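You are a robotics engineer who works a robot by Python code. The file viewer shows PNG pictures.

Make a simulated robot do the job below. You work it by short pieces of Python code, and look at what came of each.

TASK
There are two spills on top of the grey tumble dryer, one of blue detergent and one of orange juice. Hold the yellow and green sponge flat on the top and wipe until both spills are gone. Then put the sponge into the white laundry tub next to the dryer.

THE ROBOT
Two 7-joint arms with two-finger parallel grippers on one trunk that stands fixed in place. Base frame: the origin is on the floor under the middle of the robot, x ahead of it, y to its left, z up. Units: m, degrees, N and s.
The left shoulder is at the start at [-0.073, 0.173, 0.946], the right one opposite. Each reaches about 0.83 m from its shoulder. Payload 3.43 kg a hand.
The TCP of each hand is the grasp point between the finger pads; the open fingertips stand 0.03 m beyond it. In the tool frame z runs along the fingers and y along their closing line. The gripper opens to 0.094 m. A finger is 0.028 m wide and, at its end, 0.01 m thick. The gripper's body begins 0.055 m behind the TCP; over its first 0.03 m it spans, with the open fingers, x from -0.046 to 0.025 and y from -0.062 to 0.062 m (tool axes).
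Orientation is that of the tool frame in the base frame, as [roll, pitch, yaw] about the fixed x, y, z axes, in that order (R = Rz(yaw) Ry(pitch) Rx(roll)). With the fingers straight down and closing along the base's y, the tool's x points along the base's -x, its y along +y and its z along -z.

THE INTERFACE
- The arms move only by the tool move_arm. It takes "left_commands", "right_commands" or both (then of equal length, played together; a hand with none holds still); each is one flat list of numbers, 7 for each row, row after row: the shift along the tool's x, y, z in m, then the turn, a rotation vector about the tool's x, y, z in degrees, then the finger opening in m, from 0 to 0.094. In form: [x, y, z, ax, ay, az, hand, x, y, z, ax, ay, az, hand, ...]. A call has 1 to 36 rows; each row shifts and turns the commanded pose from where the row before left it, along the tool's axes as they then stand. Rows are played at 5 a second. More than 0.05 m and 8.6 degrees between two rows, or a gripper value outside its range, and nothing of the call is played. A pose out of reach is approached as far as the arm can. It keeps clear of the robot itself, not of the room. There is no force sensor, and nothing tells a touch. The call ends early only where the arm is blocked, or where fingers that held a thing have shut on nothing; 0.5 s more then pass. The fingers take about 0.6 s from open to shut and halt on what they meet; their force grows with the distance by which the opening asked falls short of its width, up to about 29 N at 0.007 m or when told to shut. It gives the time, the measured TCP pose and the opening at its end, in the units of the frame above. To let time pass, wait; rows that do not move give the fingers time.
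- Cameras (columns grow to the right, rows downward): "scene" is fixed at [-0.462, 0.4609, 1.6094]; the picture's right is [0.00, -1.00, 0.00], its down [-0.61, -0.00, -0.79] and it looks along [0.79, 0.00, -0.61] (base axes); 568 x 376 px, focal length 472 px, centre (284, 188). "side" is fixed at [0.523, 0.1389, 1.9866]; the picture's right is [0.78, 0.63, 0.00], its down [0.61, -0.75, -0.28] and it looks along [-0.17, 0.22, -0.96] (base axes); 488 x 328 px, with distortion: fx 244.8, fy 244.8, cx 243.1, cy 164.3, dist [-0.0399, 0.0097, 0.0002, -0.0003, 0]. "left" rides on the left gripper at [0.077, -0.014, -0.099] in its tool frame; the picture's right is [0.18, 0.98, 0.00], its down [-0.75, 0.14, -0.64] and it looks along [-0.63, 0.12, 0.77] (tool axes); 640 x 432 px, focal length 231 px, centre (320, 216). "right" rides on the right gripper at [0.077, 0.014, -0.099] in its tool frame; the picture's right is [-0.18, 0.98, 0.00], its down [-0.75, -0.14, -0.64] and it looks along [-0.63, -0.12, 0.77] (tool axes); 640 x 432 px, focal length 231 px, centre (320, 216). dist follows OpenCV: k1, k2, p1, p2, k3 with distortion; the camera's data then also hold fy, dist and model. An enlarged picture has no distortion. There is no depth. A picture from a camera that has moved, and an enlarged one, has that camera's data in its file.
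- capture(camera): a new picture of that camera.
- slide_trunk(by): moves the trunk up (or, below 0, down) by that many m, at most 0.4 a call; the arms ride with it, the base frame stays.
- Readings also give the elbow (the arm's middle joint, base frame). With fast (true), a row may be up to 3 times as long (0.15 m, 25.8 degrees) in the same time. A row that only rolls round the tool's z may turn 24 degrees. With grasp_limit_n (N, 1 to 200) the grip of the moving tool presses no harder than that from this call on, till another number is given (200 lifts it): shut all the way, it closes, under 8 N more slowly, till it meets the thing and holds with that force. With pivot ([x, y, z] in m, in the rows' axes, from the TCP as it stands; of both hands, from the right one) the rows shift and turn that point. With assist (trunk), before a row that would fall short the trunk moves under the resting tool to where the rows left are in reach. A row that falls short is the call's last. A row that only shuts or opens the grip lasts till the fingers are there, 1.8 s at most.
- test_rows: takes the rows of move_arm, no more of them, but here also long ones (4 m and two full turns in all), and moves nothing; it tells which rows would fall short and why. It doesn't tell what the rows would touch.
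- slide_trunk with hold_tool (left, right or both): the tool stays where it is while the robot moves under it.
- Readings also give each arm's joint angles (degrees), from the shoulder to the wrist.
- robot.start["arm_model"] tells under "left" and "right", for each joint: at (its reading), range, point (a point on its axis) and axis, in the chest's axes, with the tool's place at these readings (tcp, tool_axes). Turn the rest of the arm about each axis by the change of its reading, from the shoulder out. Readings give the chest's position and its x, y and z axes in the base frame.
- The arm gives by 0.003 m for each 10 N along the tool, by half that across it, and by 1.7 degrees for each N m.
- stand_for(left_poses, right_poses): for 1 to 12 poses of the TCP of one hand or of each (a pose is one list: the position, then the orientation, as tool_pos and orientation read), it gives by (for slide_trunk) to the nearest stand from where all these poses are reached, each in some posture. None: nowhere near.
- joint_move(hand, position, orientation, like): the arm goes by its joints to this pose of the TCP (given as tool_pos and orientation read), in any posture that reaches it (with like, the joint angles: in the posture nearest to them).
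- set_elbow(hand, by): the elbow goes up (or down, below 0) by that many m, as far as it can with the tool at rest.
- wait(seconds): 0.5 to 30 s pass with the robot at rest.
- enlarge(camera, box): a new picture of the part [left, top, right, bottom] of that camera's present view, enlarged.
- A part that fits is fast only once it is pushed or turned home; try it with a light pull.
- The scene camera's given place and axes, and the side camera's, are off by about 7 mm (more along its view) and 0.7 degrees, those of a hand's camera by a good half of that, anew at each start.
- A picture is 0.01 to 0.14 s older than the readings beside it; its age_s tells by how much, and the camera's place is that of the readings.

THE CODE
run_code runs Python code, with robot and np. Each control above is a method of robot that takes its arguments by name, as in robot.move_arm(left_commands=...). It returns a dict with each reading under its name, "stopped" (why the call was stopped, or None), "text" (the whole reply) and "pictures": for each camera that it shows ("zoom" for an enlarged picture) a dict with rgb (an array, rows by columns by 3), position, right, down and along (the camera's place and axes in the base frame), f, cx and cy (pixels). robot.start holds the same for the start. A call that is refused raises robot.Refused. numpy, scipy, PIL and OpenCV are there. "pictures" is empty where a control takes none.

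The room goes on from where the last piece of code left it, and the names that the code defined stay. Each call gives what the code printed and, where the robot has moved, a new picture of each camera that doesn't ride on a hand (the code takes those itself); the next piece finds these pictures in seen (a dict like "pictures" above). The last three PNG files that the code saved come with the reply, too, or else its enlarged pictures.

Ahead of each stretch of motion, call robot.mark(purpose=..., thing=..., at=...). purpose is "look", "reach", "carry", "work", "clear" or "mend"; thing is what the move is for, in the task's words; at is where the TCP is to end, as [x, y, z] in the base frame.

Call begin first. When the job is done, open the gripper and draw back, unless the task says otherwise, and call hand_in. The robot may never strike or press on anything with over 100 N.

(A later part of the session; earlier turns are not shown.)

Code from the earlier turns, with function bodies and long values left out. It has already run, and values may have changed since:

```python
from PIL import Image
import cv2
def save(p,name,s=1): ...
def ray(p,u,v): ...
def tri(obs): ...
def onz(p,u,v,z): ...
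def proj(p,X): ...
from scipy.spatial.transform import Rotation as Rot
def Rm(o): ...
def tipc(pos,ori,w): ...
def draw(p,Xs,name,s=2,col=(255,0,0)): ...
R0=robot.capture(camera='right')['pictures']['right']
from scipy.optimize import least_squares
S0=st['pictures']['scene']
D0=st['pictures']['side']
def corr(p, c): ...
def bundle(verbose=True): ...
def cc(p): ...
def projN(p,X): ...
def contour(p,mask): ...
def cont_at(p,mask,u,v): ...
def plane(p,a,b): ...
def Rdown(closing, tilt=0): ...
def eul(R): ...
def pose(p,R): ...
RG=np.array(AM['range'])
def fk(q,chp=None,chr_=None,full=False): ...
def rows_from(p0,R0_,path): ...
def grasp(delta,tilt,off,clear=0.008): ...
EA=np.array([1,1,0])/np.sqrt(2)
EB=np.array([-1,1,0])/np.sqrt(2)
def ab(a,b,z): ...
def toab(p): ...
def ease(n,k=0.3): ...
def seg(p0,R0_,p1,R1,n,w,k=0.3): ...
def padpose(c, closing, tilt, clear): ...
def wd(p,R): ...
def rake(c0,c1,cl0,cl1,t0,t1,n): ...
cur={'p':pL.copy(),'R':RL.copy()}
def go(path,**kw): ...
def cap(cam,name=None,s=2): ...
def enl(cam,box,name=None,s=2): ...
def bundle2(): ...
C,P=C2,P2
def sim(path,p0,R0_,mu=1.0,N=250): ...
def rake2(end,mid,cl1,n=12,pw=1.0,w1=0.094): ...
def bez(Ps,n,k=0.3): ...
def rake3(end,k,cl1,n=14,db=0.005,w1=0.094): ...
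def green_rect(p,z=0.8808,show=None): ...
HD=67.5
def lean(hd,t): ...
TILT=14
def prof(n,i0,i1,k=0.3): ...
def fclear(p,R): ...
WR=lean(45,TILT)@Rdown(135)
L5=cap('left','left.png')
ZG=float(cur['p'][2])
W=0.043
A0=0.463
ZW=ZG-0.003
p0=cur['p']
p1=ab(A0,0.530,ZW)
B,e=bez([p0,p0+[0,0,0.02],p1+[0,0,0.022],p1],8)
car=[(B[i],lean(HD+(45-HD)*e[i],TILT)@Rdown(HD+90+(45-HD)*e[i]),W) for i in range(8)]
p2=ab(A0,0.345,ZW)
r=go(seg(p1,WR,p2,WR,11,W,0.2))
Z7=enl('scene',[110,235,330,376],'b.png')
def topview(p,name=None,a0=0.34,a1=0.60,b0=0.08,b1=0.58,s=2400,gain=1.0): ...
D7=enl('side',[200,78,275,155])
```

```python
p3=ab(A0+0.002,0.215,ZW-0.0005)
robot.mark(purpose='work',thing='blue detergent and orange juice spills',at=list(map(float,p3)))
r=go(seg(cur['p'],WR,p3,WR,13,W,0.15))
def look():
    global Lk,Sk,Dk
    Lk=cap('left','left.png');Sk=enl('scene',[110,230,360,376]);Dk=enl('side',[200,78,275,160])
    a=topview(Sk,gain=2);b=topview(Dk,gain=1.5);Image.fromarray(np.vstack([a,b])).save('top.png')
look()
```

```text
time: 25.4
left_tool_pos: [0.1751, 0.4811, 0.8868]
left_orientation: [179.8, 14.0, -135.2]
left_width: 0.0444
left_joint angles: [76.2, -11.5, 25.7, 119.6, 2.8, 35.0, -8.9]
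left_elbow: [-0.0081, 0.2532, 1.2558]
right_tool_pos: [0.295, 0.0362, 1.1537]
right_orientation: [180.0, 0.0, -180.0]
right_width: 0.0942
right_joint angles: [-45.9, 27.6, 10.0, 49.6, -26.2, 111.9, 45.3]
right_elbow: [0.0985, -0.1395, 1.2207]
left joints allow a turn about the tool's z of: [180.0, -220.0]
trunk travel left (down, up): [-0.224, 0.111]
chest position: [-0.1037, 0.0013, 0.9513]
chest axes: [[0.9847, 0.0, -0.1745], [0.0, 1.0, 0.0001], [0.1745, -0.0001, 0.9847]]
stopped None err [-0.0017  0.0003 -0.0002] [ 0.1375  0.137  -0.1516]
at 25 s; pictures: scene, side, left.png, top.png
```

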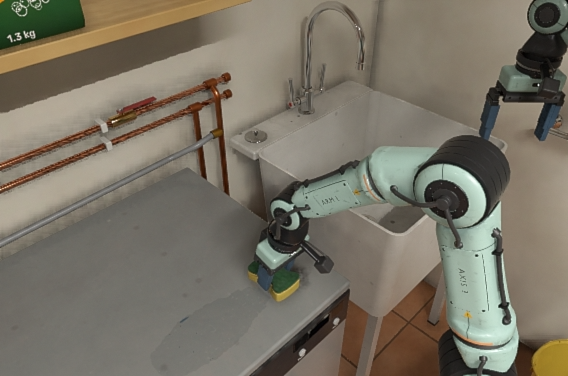

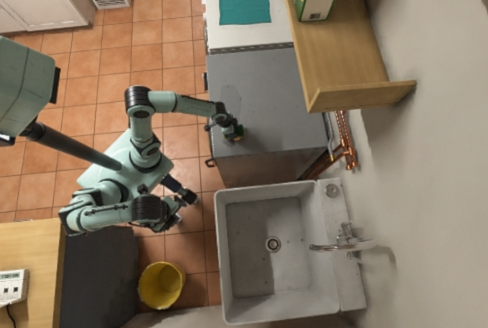

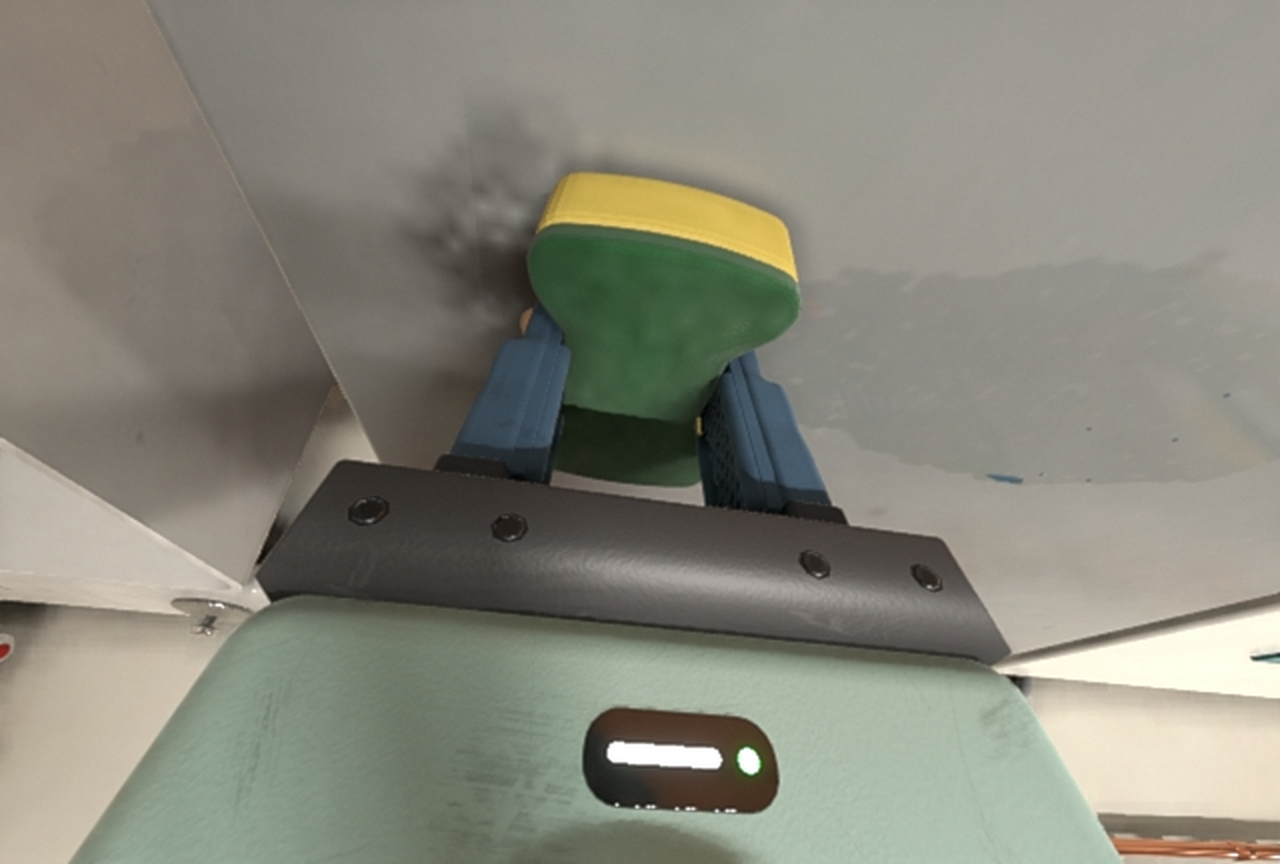

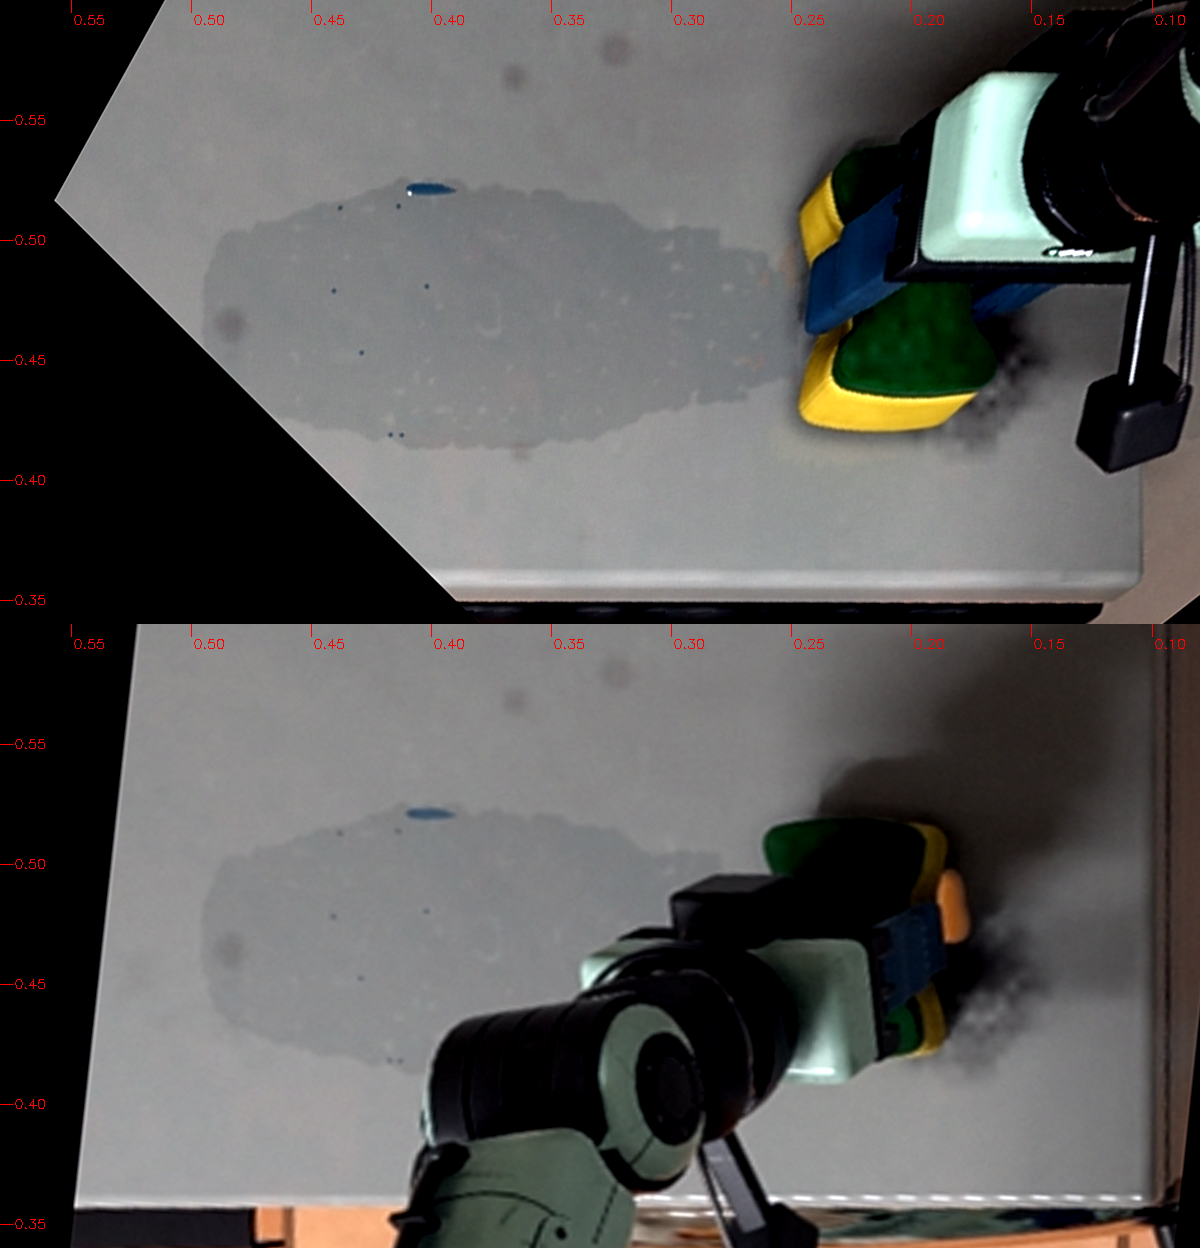

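```python
from scipy.interpolate import PchipInterpolator
def wipe(wps,z):
    # wps: (a,b,speed); smooth curve, sampled at 5 rows a second
    w=np.array([list(toab(cur['p'])[:2])+[wps[0][2]*0.6]]+[list(x) for x in wps])
    L=np.r_[0,np.cumsum(np.linalg.norm(np.diff(w[:,:2],axis=0),axis=1))]
    s=np.linspace(0,L[-1],2000);Q=PchipInterpolator(L,w)(s)
    T=np.r_[0,np.cumsum(np.linalg.norm(np.diff(Q[:,:2],axis=0),axis=1)/Q[1:,2])]
    n=int(np.ceil(T[-1]*5));t=np.arange(1,n+1)/n*T[-1]
    return [(ab(np.interp(x,T,Q[:,0]),np.interp(x,T,Q[:,1]),z),WR,W) for x in t]
pa=wipe([(0.467,0.183,0.04),(0.477,0.168,0.04),(0.484,0.195,0.06),(0.485,0.28,0.08),(0.487,0.42,0.08),(0.480,0.485,0.07),(0.466,0.507,0.04)],ZW-0.001)
print(len(pa))
robot.mark(purpose='work',thing='orange juice and blue detergent spills',at=list(map(float,pa[-1][0])))
r=go(pa);look()
```

```text
32
time: 32.3
left_tool_pos: [-0.0252, 0.6874, 0.8869]
left_orientation: [-179.8, 14.2, -135.1]
left_width: 0.0444
left_joint angles: [96.6, 12.3, 5.6, 86.8, 24.6, 53.7, -59.2]
left_elbow: [-0.0392, 0.3743, 1.1991]
right_tool_pos: [0.2954, 0.0358, 1.1537]
right_orientation: [179.9, 0.0, -180.0]
right_width: 0.0942
right_joint angles: [-46.0, 27.7, 9.9, 49.2, -26.3, 112.2, 45.3]
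right_elbow: [0.0976, -0.1384, 1.2203]
left joints allow a turn about the tool's z of: [120.0, -240.0]
trunk travel left (down, up): [-0.224, 0.111]
chest position: [-0.1035, 0.001, 0.9506]
chest axes: [[0.9845, 0.0001, -0.1752], [0.0, 1.0, 0.0004], [0.1752, -0.0004, 0.9845]]
stopped None err [ 0.0038 -0.0006  0.0004] [ 0.004  -0.2786 -0.1487]
at 32 s; pictures: scene, side, left.png, top.png
```

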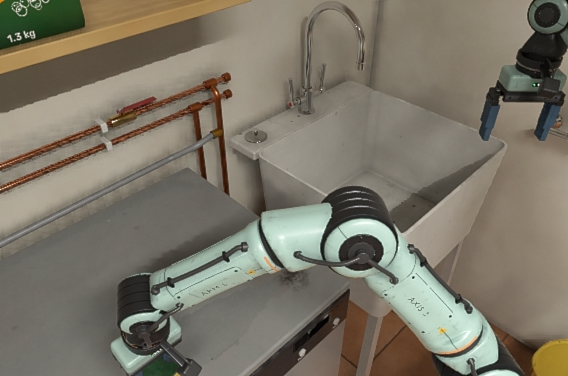

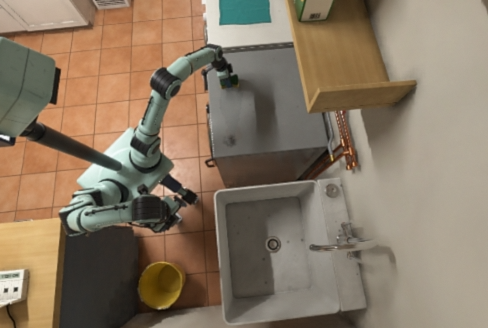

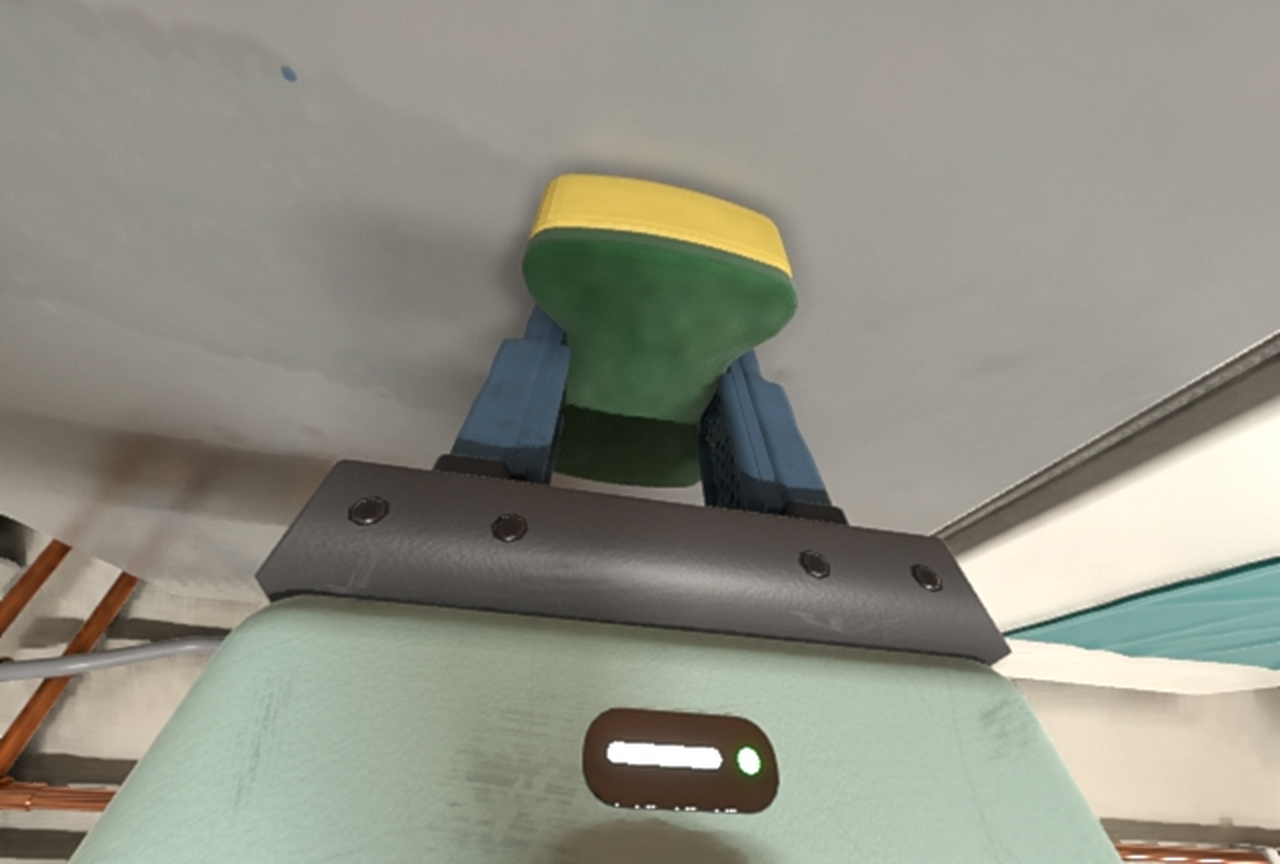

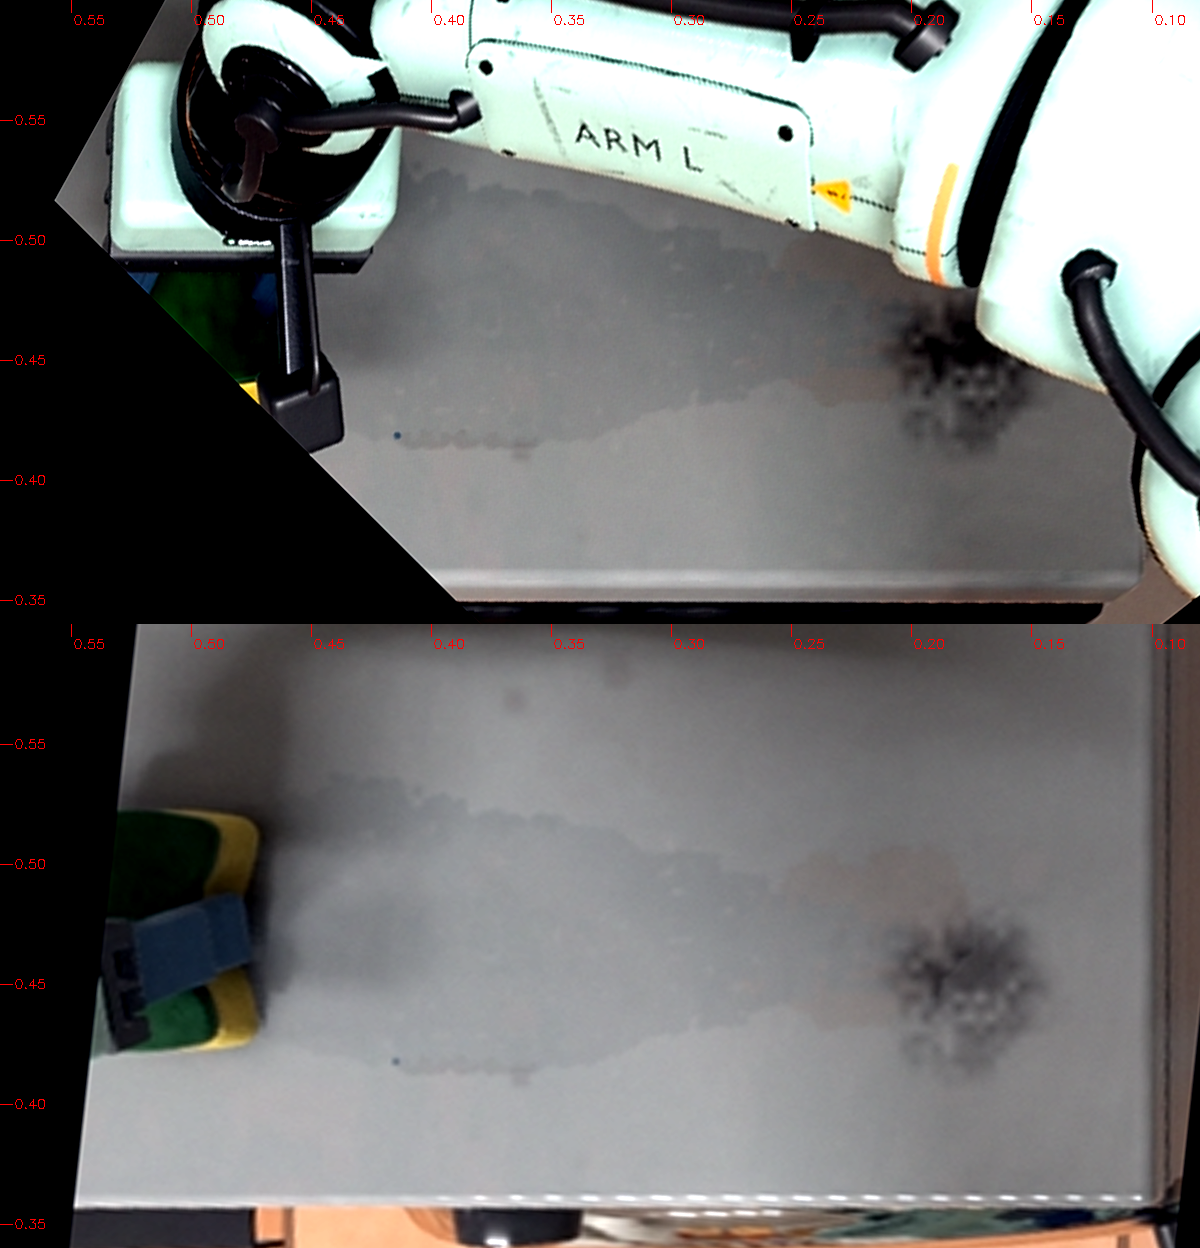

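```python
Dk2,Sk2=Dk,Sk
pa=wipe([(0.450,0.485,0.06),(0.444,0.42,0.08),(0.446,0.33,0.08),(0.460,0.25,0.07),(0.466,0.19,0.06),(0.468,0.160,0.035)],ZW-0.001)
print(len(pa))
robot.mark(purpose='work',thing='blue detergent and orange juice spills',at=list(map(float,pa[-1][0])))
r=go(pa);look();save(Sk,'s.png',2)
```

```text
27
time: 38.2
left_tool_pos: [0.2179, 0.4443, 0.8865]
left_orientation: [179.6, 14.0, -135.1]
left_width: 0.0445
left_joint angles: [88.5, -13.5, 45.7, 119.3, 2.0, 35.2, 0.4]
left_elbow: [0.01, 0.2334, 1.2555]
right_tool_pos: [0.2949, 0.0362, 1.1538]
right_orientation: [180.0, 0.0, -180.0]
right_width: 0.0942
right_joint angles: [-46.0, 27.7, 9.9, 49.3, -26.3, 112.1, 45.3]
right_elbow: [0.0976, -0.1384, 1.2203]
left joints allow a turn about the tool's z of: [190.0, -210.0]
trunk travel left (down, up): [-0.224, 0.111]
chest position: [-0.1039, 0.0013, 0.9506]
chest axes: [[0.9846, 0.0, -0.1747], [0.0, 1.0, 0.0001], [0.1747, -0.0001, 0.9846]]
stopped None err [0.0001 0.0002 0.    ] [ 0.2747  0.2742 -0.0032]
at 38 s; pictures: scene, side, left.png, top.png, s.png
```

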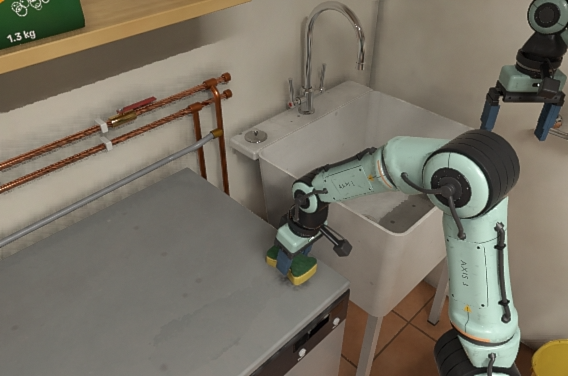

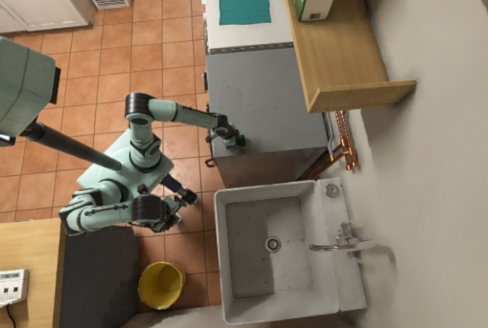

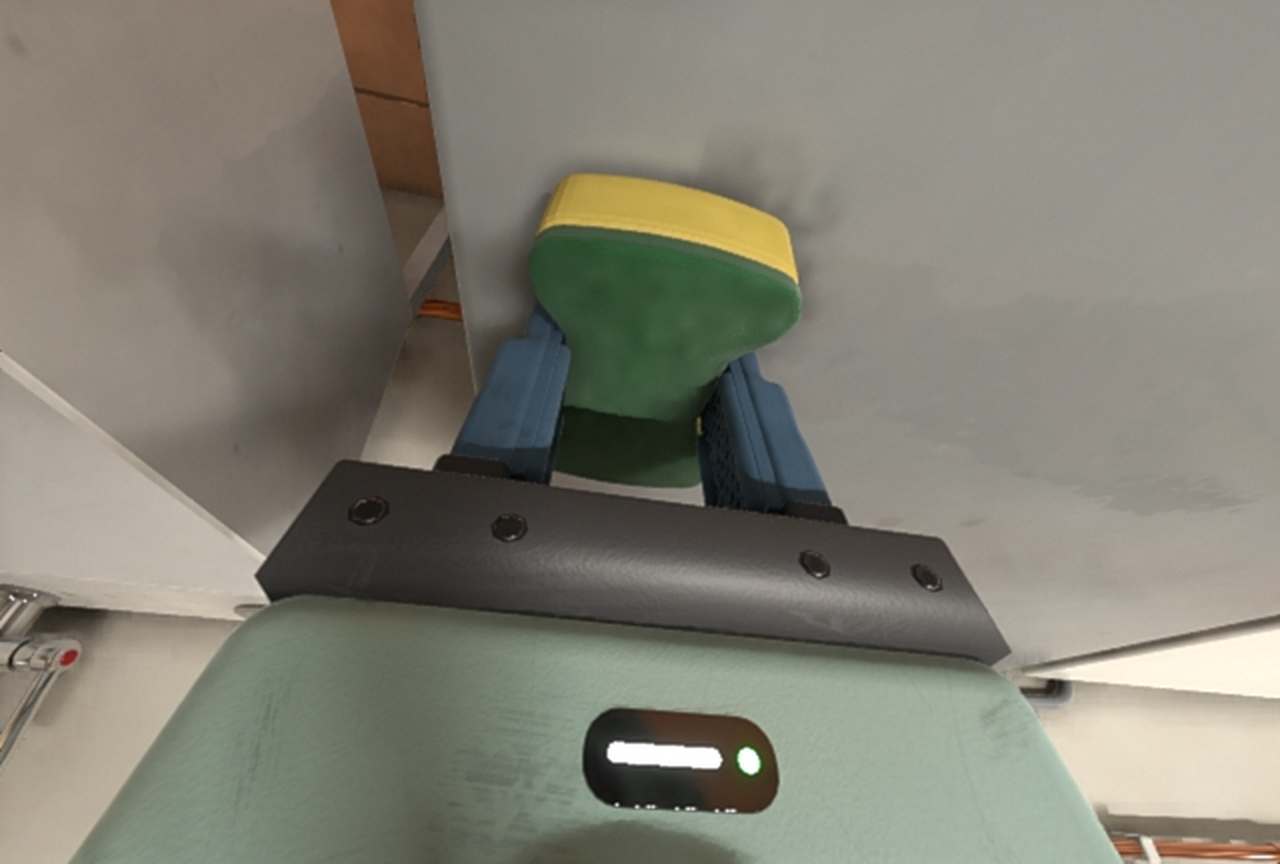

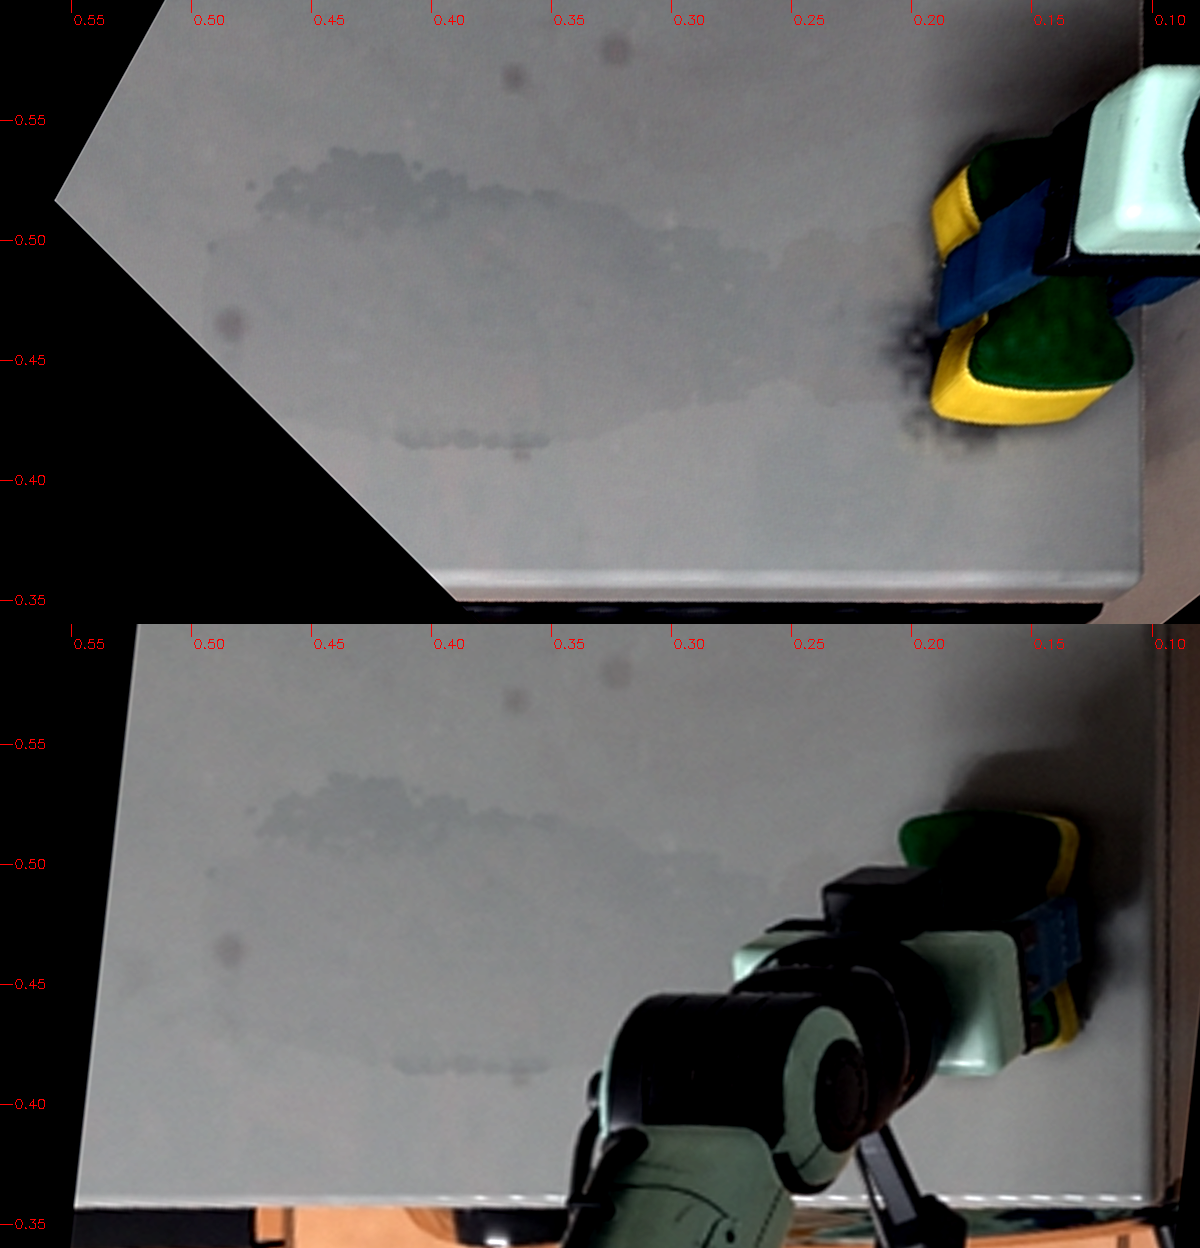

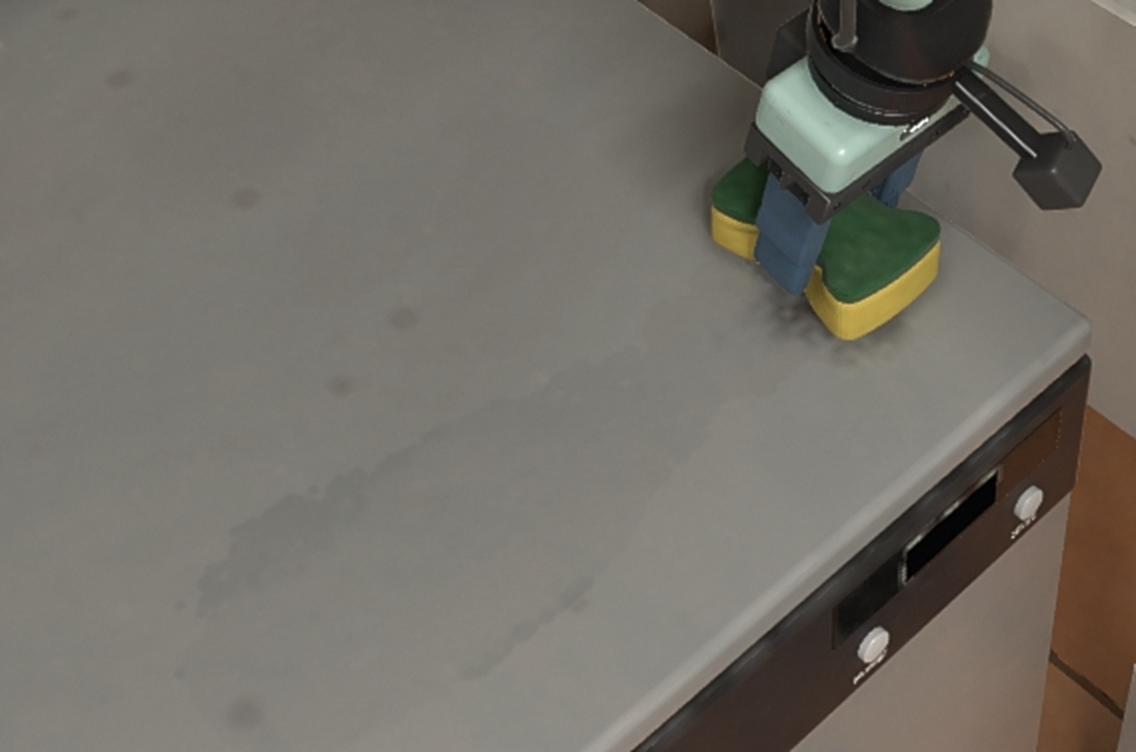

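```python
Sk3,Dk3=Sk,Dk
TD=enl('side',[205,170,375,328],'a.png');TS=enl('scene',[225,70,520,266],'b.png');R1=cap('right','c.png')
for n_,u,v in(('bottom near-left',678,613),('bottom far-left',897,590),('bottom far-right',935,868),('bottom near-right',697,893)): print(n_,toab(onz(cc(D0),u/3,v/3,0.557)))
for n_,u,v in(('rim front outer',648,700),('rim front inner',657,700),('rim left outer',800,552),('rim left inner',800,559)): print(n_,toab(onz(cc(D0),u/3,v/3,0.86)))
print(tri([(cc(S0),795/2,470/2),(cc(D0),648/3,578/3),(cc(R0),873/2,143/2)]),toab(P['drain']))
```

```text
bottom near-left [ 0.3821 -0.0935  0.557 ]
bottom far-left [ 0.8084 -0.0944  0.557 ]
bottom far-right [ 0.7958 -0.591   0.557 ]
bottom near-right [ 0.3726 -0.5861  0.557 ]
rim front outer [ 0.346 -0.253  0.86 ]
rim front inner [ 0.3592 -0.2543  0.86  ]
rim left outer [ 0.5965 -0.0571  0.86  ]
rim left inner [ 0.5951 -0.068   0.86  ]
(array([0.3069, 0.2063, 0.8603]), [0.0021, 0.0036, 0.0026]) [ 0.6242 -0.3418  0.5504]
at 38 s; pictures: a.png, b.png, c.png
```

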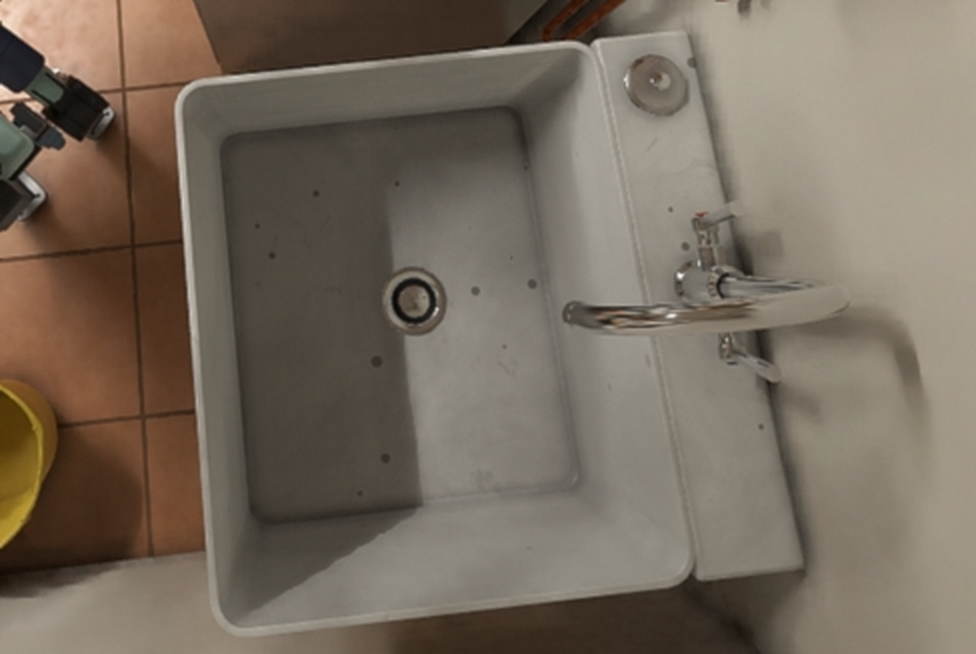

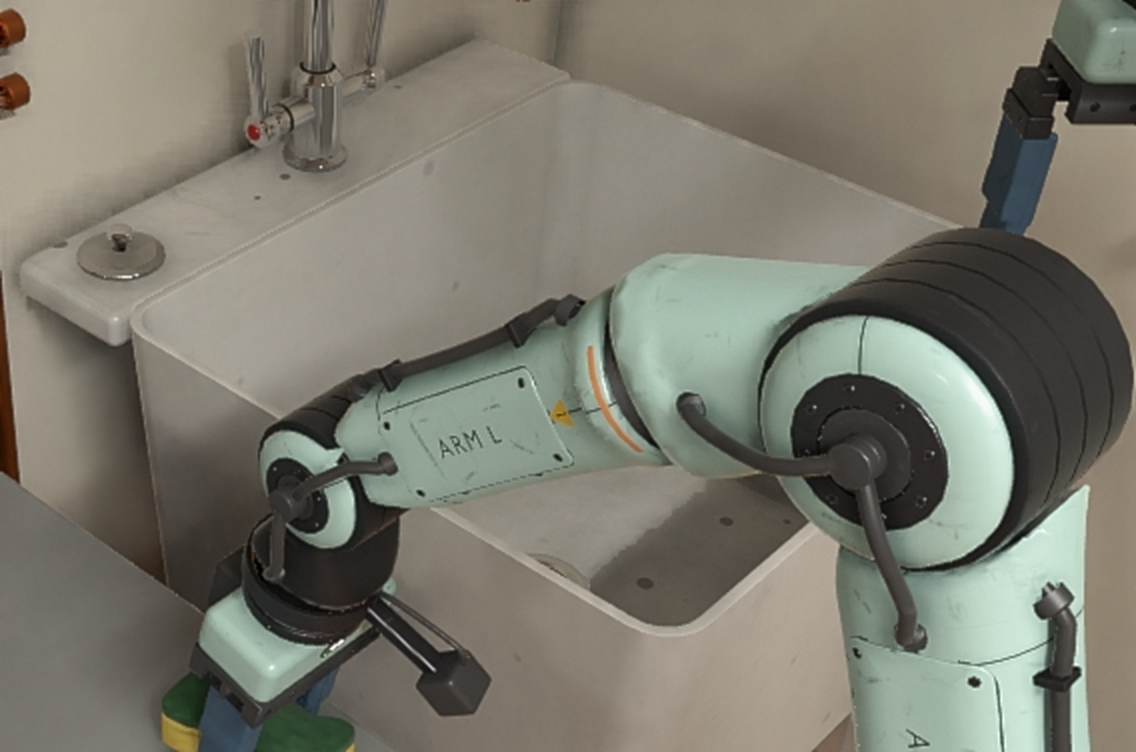

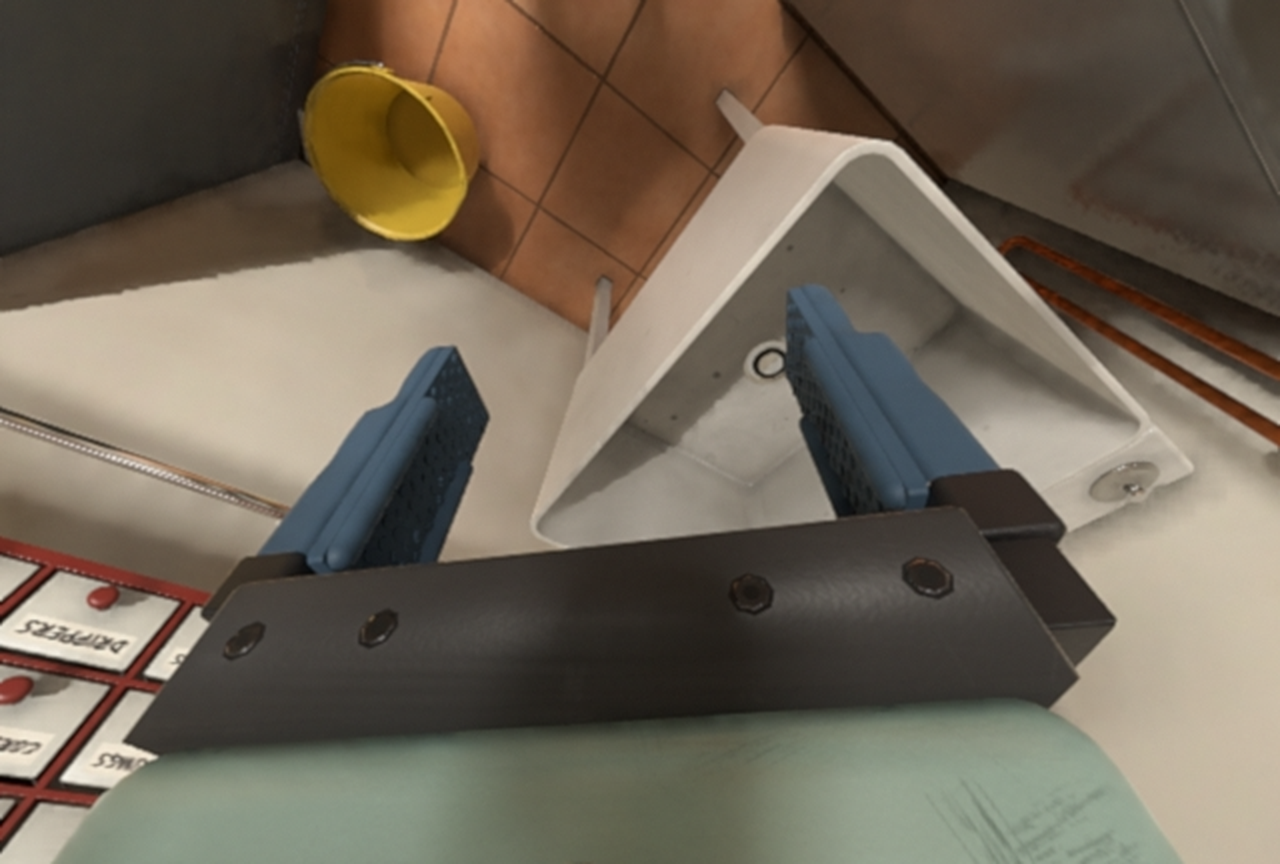

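```python
r=robot.wait(seconds=6);print(r['time'])
look()
a=topview(Sk3,gain=4);b=topview(Sk,gain=4);Image.fromarray(np.vstack([a,b])).save('top.png');save(Sk,'s.png',2)
```

```text
44.2
at 44 s; pictures: scene, side, left.png, top.png, s.png
```

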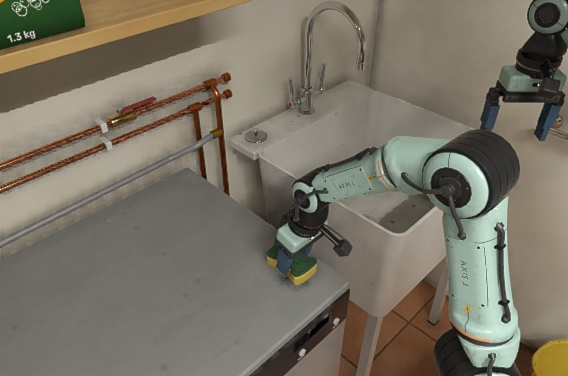

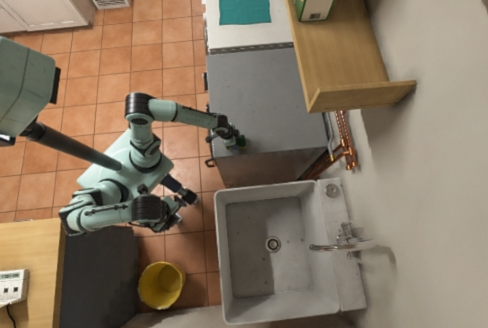

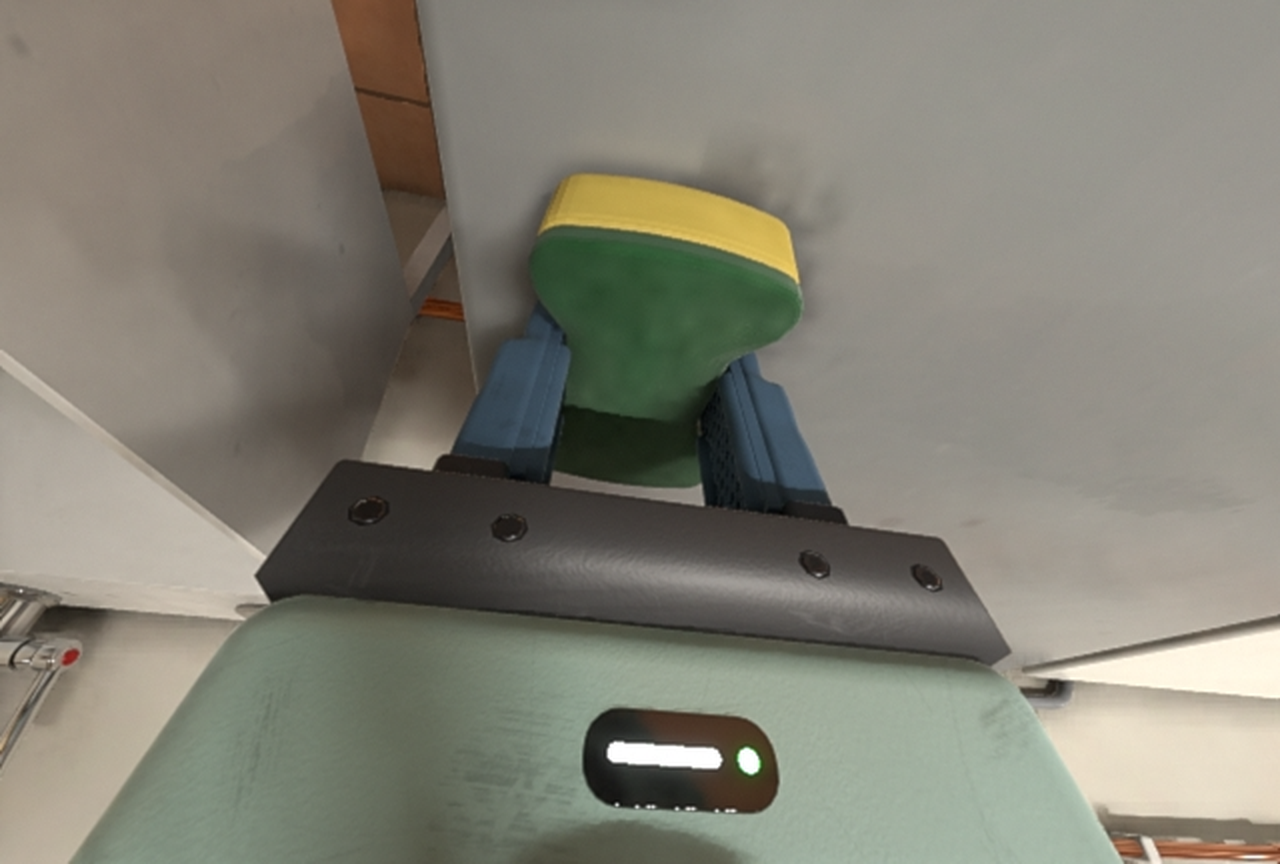

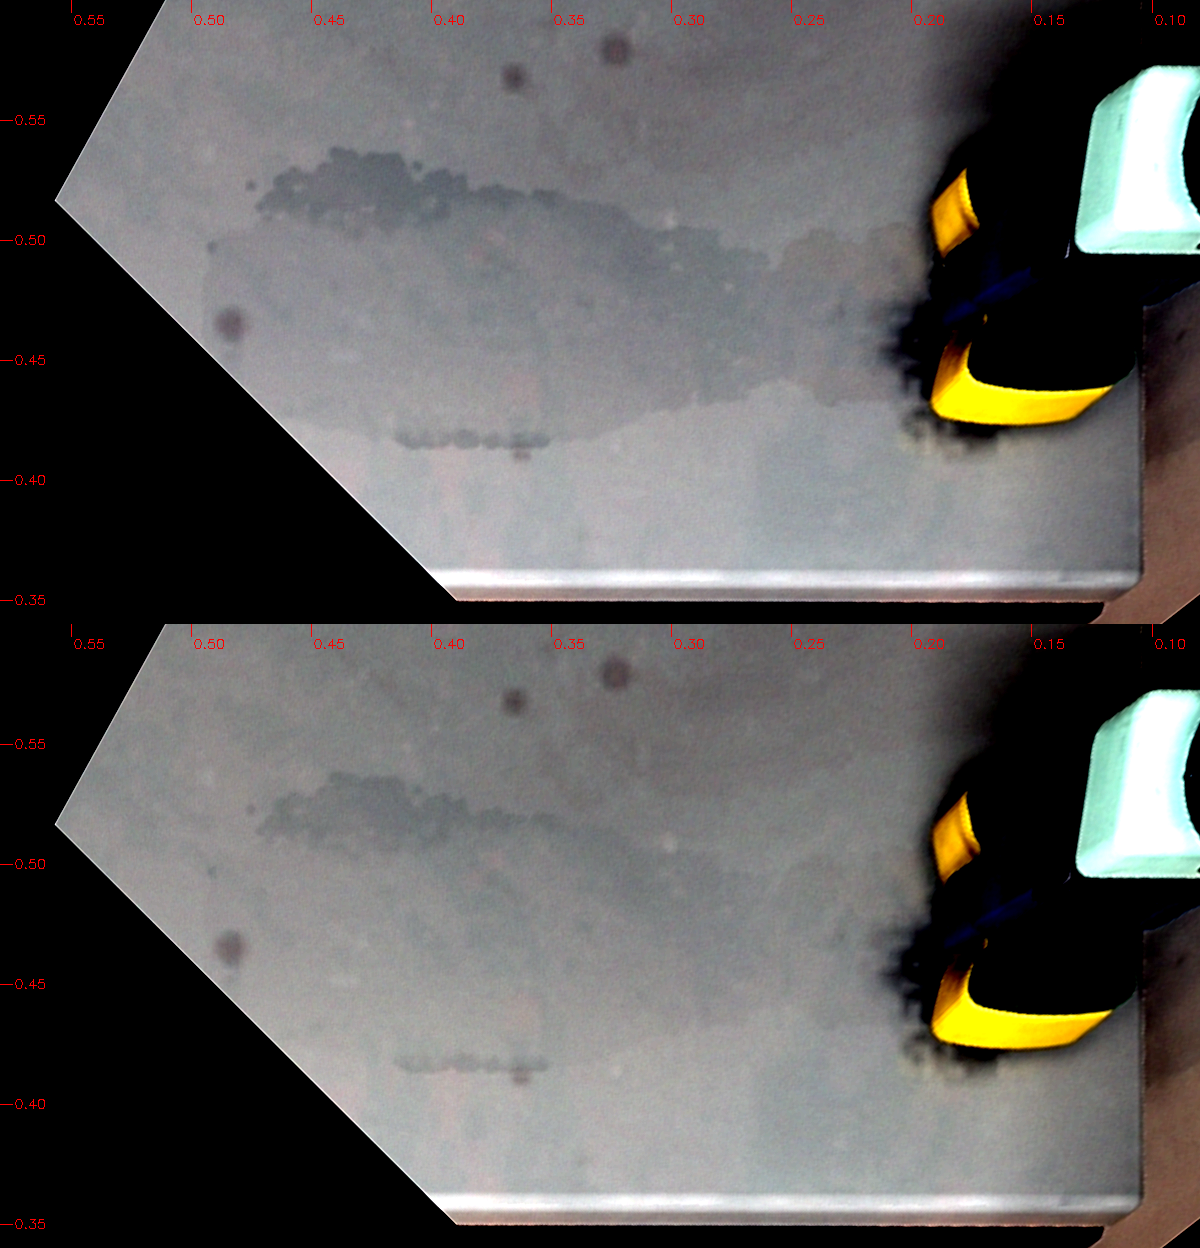

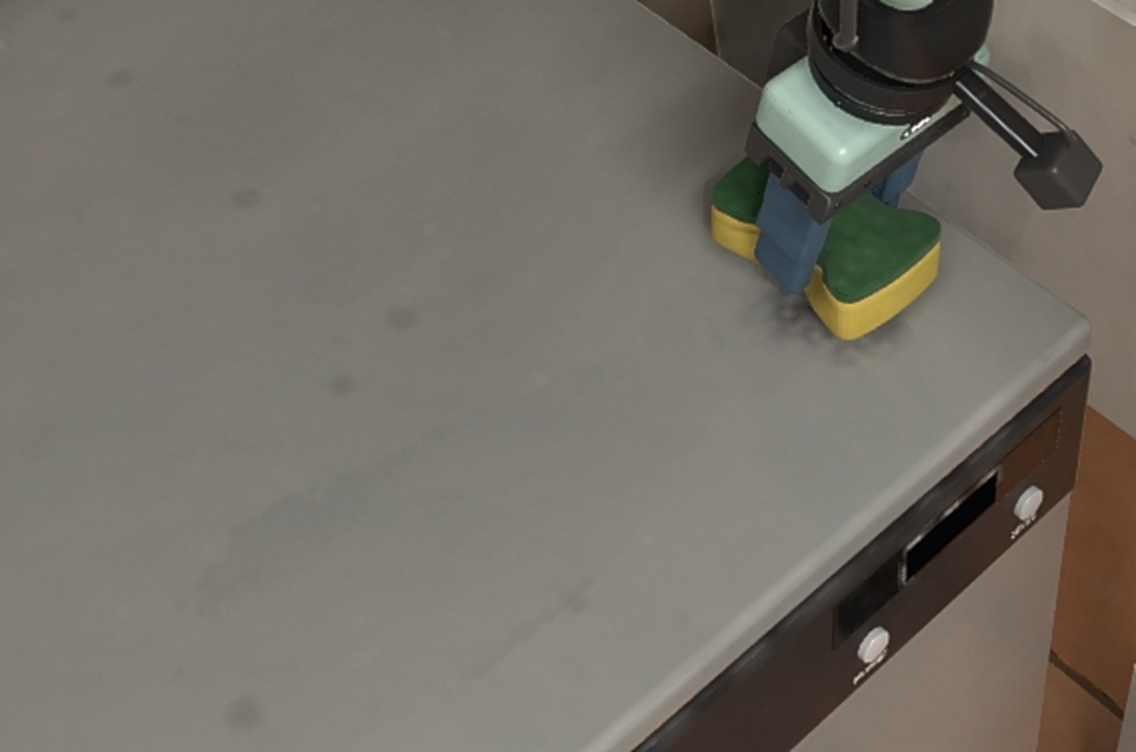

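```python
qn=np.array(r['left_joint angles'])
def swivel(J):
    d=J[5]-J[1];d/=np.linalg.norm(d);e=J[3]-J[1];e-=d*(e@d);upv=np.array([0,0,1.])-d*d[2];upv/=np.linalg.norm(upv)
    return np.degrees(np.arctan2(e@np.cross(upv,d),e@upv))
for q in([47.3,-16.6,-17.9,86.6,-4.0,86.9,-67.8],[43.9,32.5,-14.5,49.3,-40.0,55.0,-107.0],[78.7,34.6,5.7,41.1,1.3,82.5,-121.2],[91.8,15.2,-3.7,82.4,28.3,56.8,-63.4],[76.8,-5.2,4.7,111.6,16.1,40.1,-38.9],[76.2,-11.5,25.7,119.6,2.8,35.0,-8.9],[96.6,12.3,5.6,86.8,24.6,53.7,-59.2],qn): print(round(swivel(fk(q,full=True)[2]),1),end=' ')
print()
def ik(p,R,sw,qi):
    def f(q):
        pp,RR,J=fk(q,full=True)
        return np.r_[(pp-p)*1000,Rot.from_matrix(RR@R.T).as_rotvec(degrees=True)*3,(swivel(J)-sw)*0.3]
    s=least_squares(f,np.clip(qi,RG[:,0]+.1,RG[:,1]-.1),bounds=(RG[:,0],RG[:,1]));return s.x,s.cost
def tubd(X):
    Q=toab(X);c=np.array([(0.352+0.83)/2,(-0.063-0.62)/2]);h=np.array([(0.83-0.352)/2,(0.62-0.063)/2])-0.03
    inset=np.clip((0.86-Q[:,2])/0.3,0,1)*0.025
    d=np.abs(Q[:,:2]-c)-h;sd=np.linalg.norm(np.maximum(d,0),axis=1)+np.minimum(d.max(1),0)-0.03+inset
    return np.hypot(sd,np.maximum(Q[:,2]-0.857,0))-0.007
def boxd(X,lo,hi):
    d=np.maximum(np.array(lo)-X,X-np.array(hi));return np.linalg.norm(np.maximum(d,0),axis=1)
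def body(q,chp=None,chr_=None):
    p,R,J=fk(q,chp,chr_,full=True);t=np.linspace(0,1,14)[:,None]
    X=[J[1]+(J[3]-J[1])*t,J[3]+(J[4]-J[3])*t,J[4]+(J[5]-J[4])*t,J[5]+(p-0.11*R[:,2]-J[5])*t]
    rad=[np.full(14,0.06),np.linspace(0.062,0.05,14),np.linspace(0.048,0.038,14),np.linspace(0.052,0.042,14)]
    g=np.array([[x,y,z] for x in(-.046,.025) for y in(-.065,.065) for z in(-.11,-.05)]+[[x,y,.03] for x in(-.014,.014) for y in(-.057,.057)]+[[0.085,-0.015,-0.11]])
    X.append(p+g@R.T);rad.append(np.r_[np.zeros(12),0.026])
    return np.vstack(X),np.concatenate(rad)
def clear(q):
    X,ra=body(q);dt=tubd(X)-ra
    dr=boxd(X,[0.2,-0.035,1.125],[0.345,0.105,1.42])-ra
    dd=boxd(toab(X),[0.355,0.1,0],[0.93,0.7,0.851])-ra
    return round(float(dt.min()),3),int(dt.argmin()),round(float(dr.min()),3),round(float(dd.min()),3)
for z in(0.60,0.62,0.64,0.66):
  for x in(0.48,0.50,0.52):
    s=''
    for y in(0.20,0.23):
        R=Rdown(90);p=np.array([x,y,z]);o=[]
        for sw in(-20,0,20):
            q,c=ik(p,R,sw,qn);o.append(clear(q)[0] if c<1 else None)
        s+=f' | y {y} wd {wd(p,R):.3f} {o}'
    print(z,x,s)
print(q)
```

```text
5.3 -4.8 -1.3 -13.3 -4.2 -0.2 -9.7 -2.0 
0.6 0.48  | y 0.2 wd 0.572 [0.007, 0.013, 0.013] | y 0.23 wd 0.574 [0.018, 0.017, 0.001]
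0.6 0.5  | y 0.2 wd 0.592 [0.005, 0.02, 0.014] | y 0.23 wd 0.594 [0.015, 0.016, 0.001]
0.6 0.52  | y 0.2 wd 0.611 [-0.003, 0.002, -0.001] | y 0.23 wd 0.613 [-0.005, -0.001, -0.006]
0.62 0.48  | y 0.2 wd 0.568 [0.014, 0.014, 0.014] | y 0.23 wd 0.570 [0.02, 0.02, 0.013]
0.62 0.5  | y 0.2 wd 0.587 [0.019, 0.028, 0.027] | y 0.23 wd 0.589 [0.029, 0.029, 0.014]
0.62 0.52  | y 0.2 wd 0.607 [0.013, 0.022, 0.018] | y 0.23 wd 0.609 [0.015, 0.02, 0.01]
0.64 0.48  | y 0.2 wd 0.564 [0.016, 0.016, 0.016] | y 0.23 wd 0.566 [0.022, 0.022, 0.022]
0.64 0.5  | y 0.2 wd 0.583 [0.03, 0.03, 0.03] | y 0.23 wd 0.586 [0.036, 0.036, 0.027]
0.64 0.52  | y 0.2 wd 0.603 [0.028, 0.04, 0.035] | y 0.23 wd 0.605 [0.033, 0.036, 0.024]
0.66 0.48  | y 0.2 wd 0.561 [0.018, 0.018, 0.018] | y 0.23 wd 0.563 [0.024, 0.024, 0.024]
0.66 0.5  | y 0.2 wd 0.580 [0.032, 0.032, 0.032] | y 0.23 wd 0.582 [0.038, 0.038, 0.038]
0.66 0.52  | y 0.2 wd 0.600 [0.043, 0.046, 0.046] | y 0.23 wd 0.602 [0.05, 0.05, 0.039]
[  4.4807  65.1135   0.9776  43.5934 -22.7456  61.1441   3.3446]
at 44 s; pictures: none, as the robot has not moved
```

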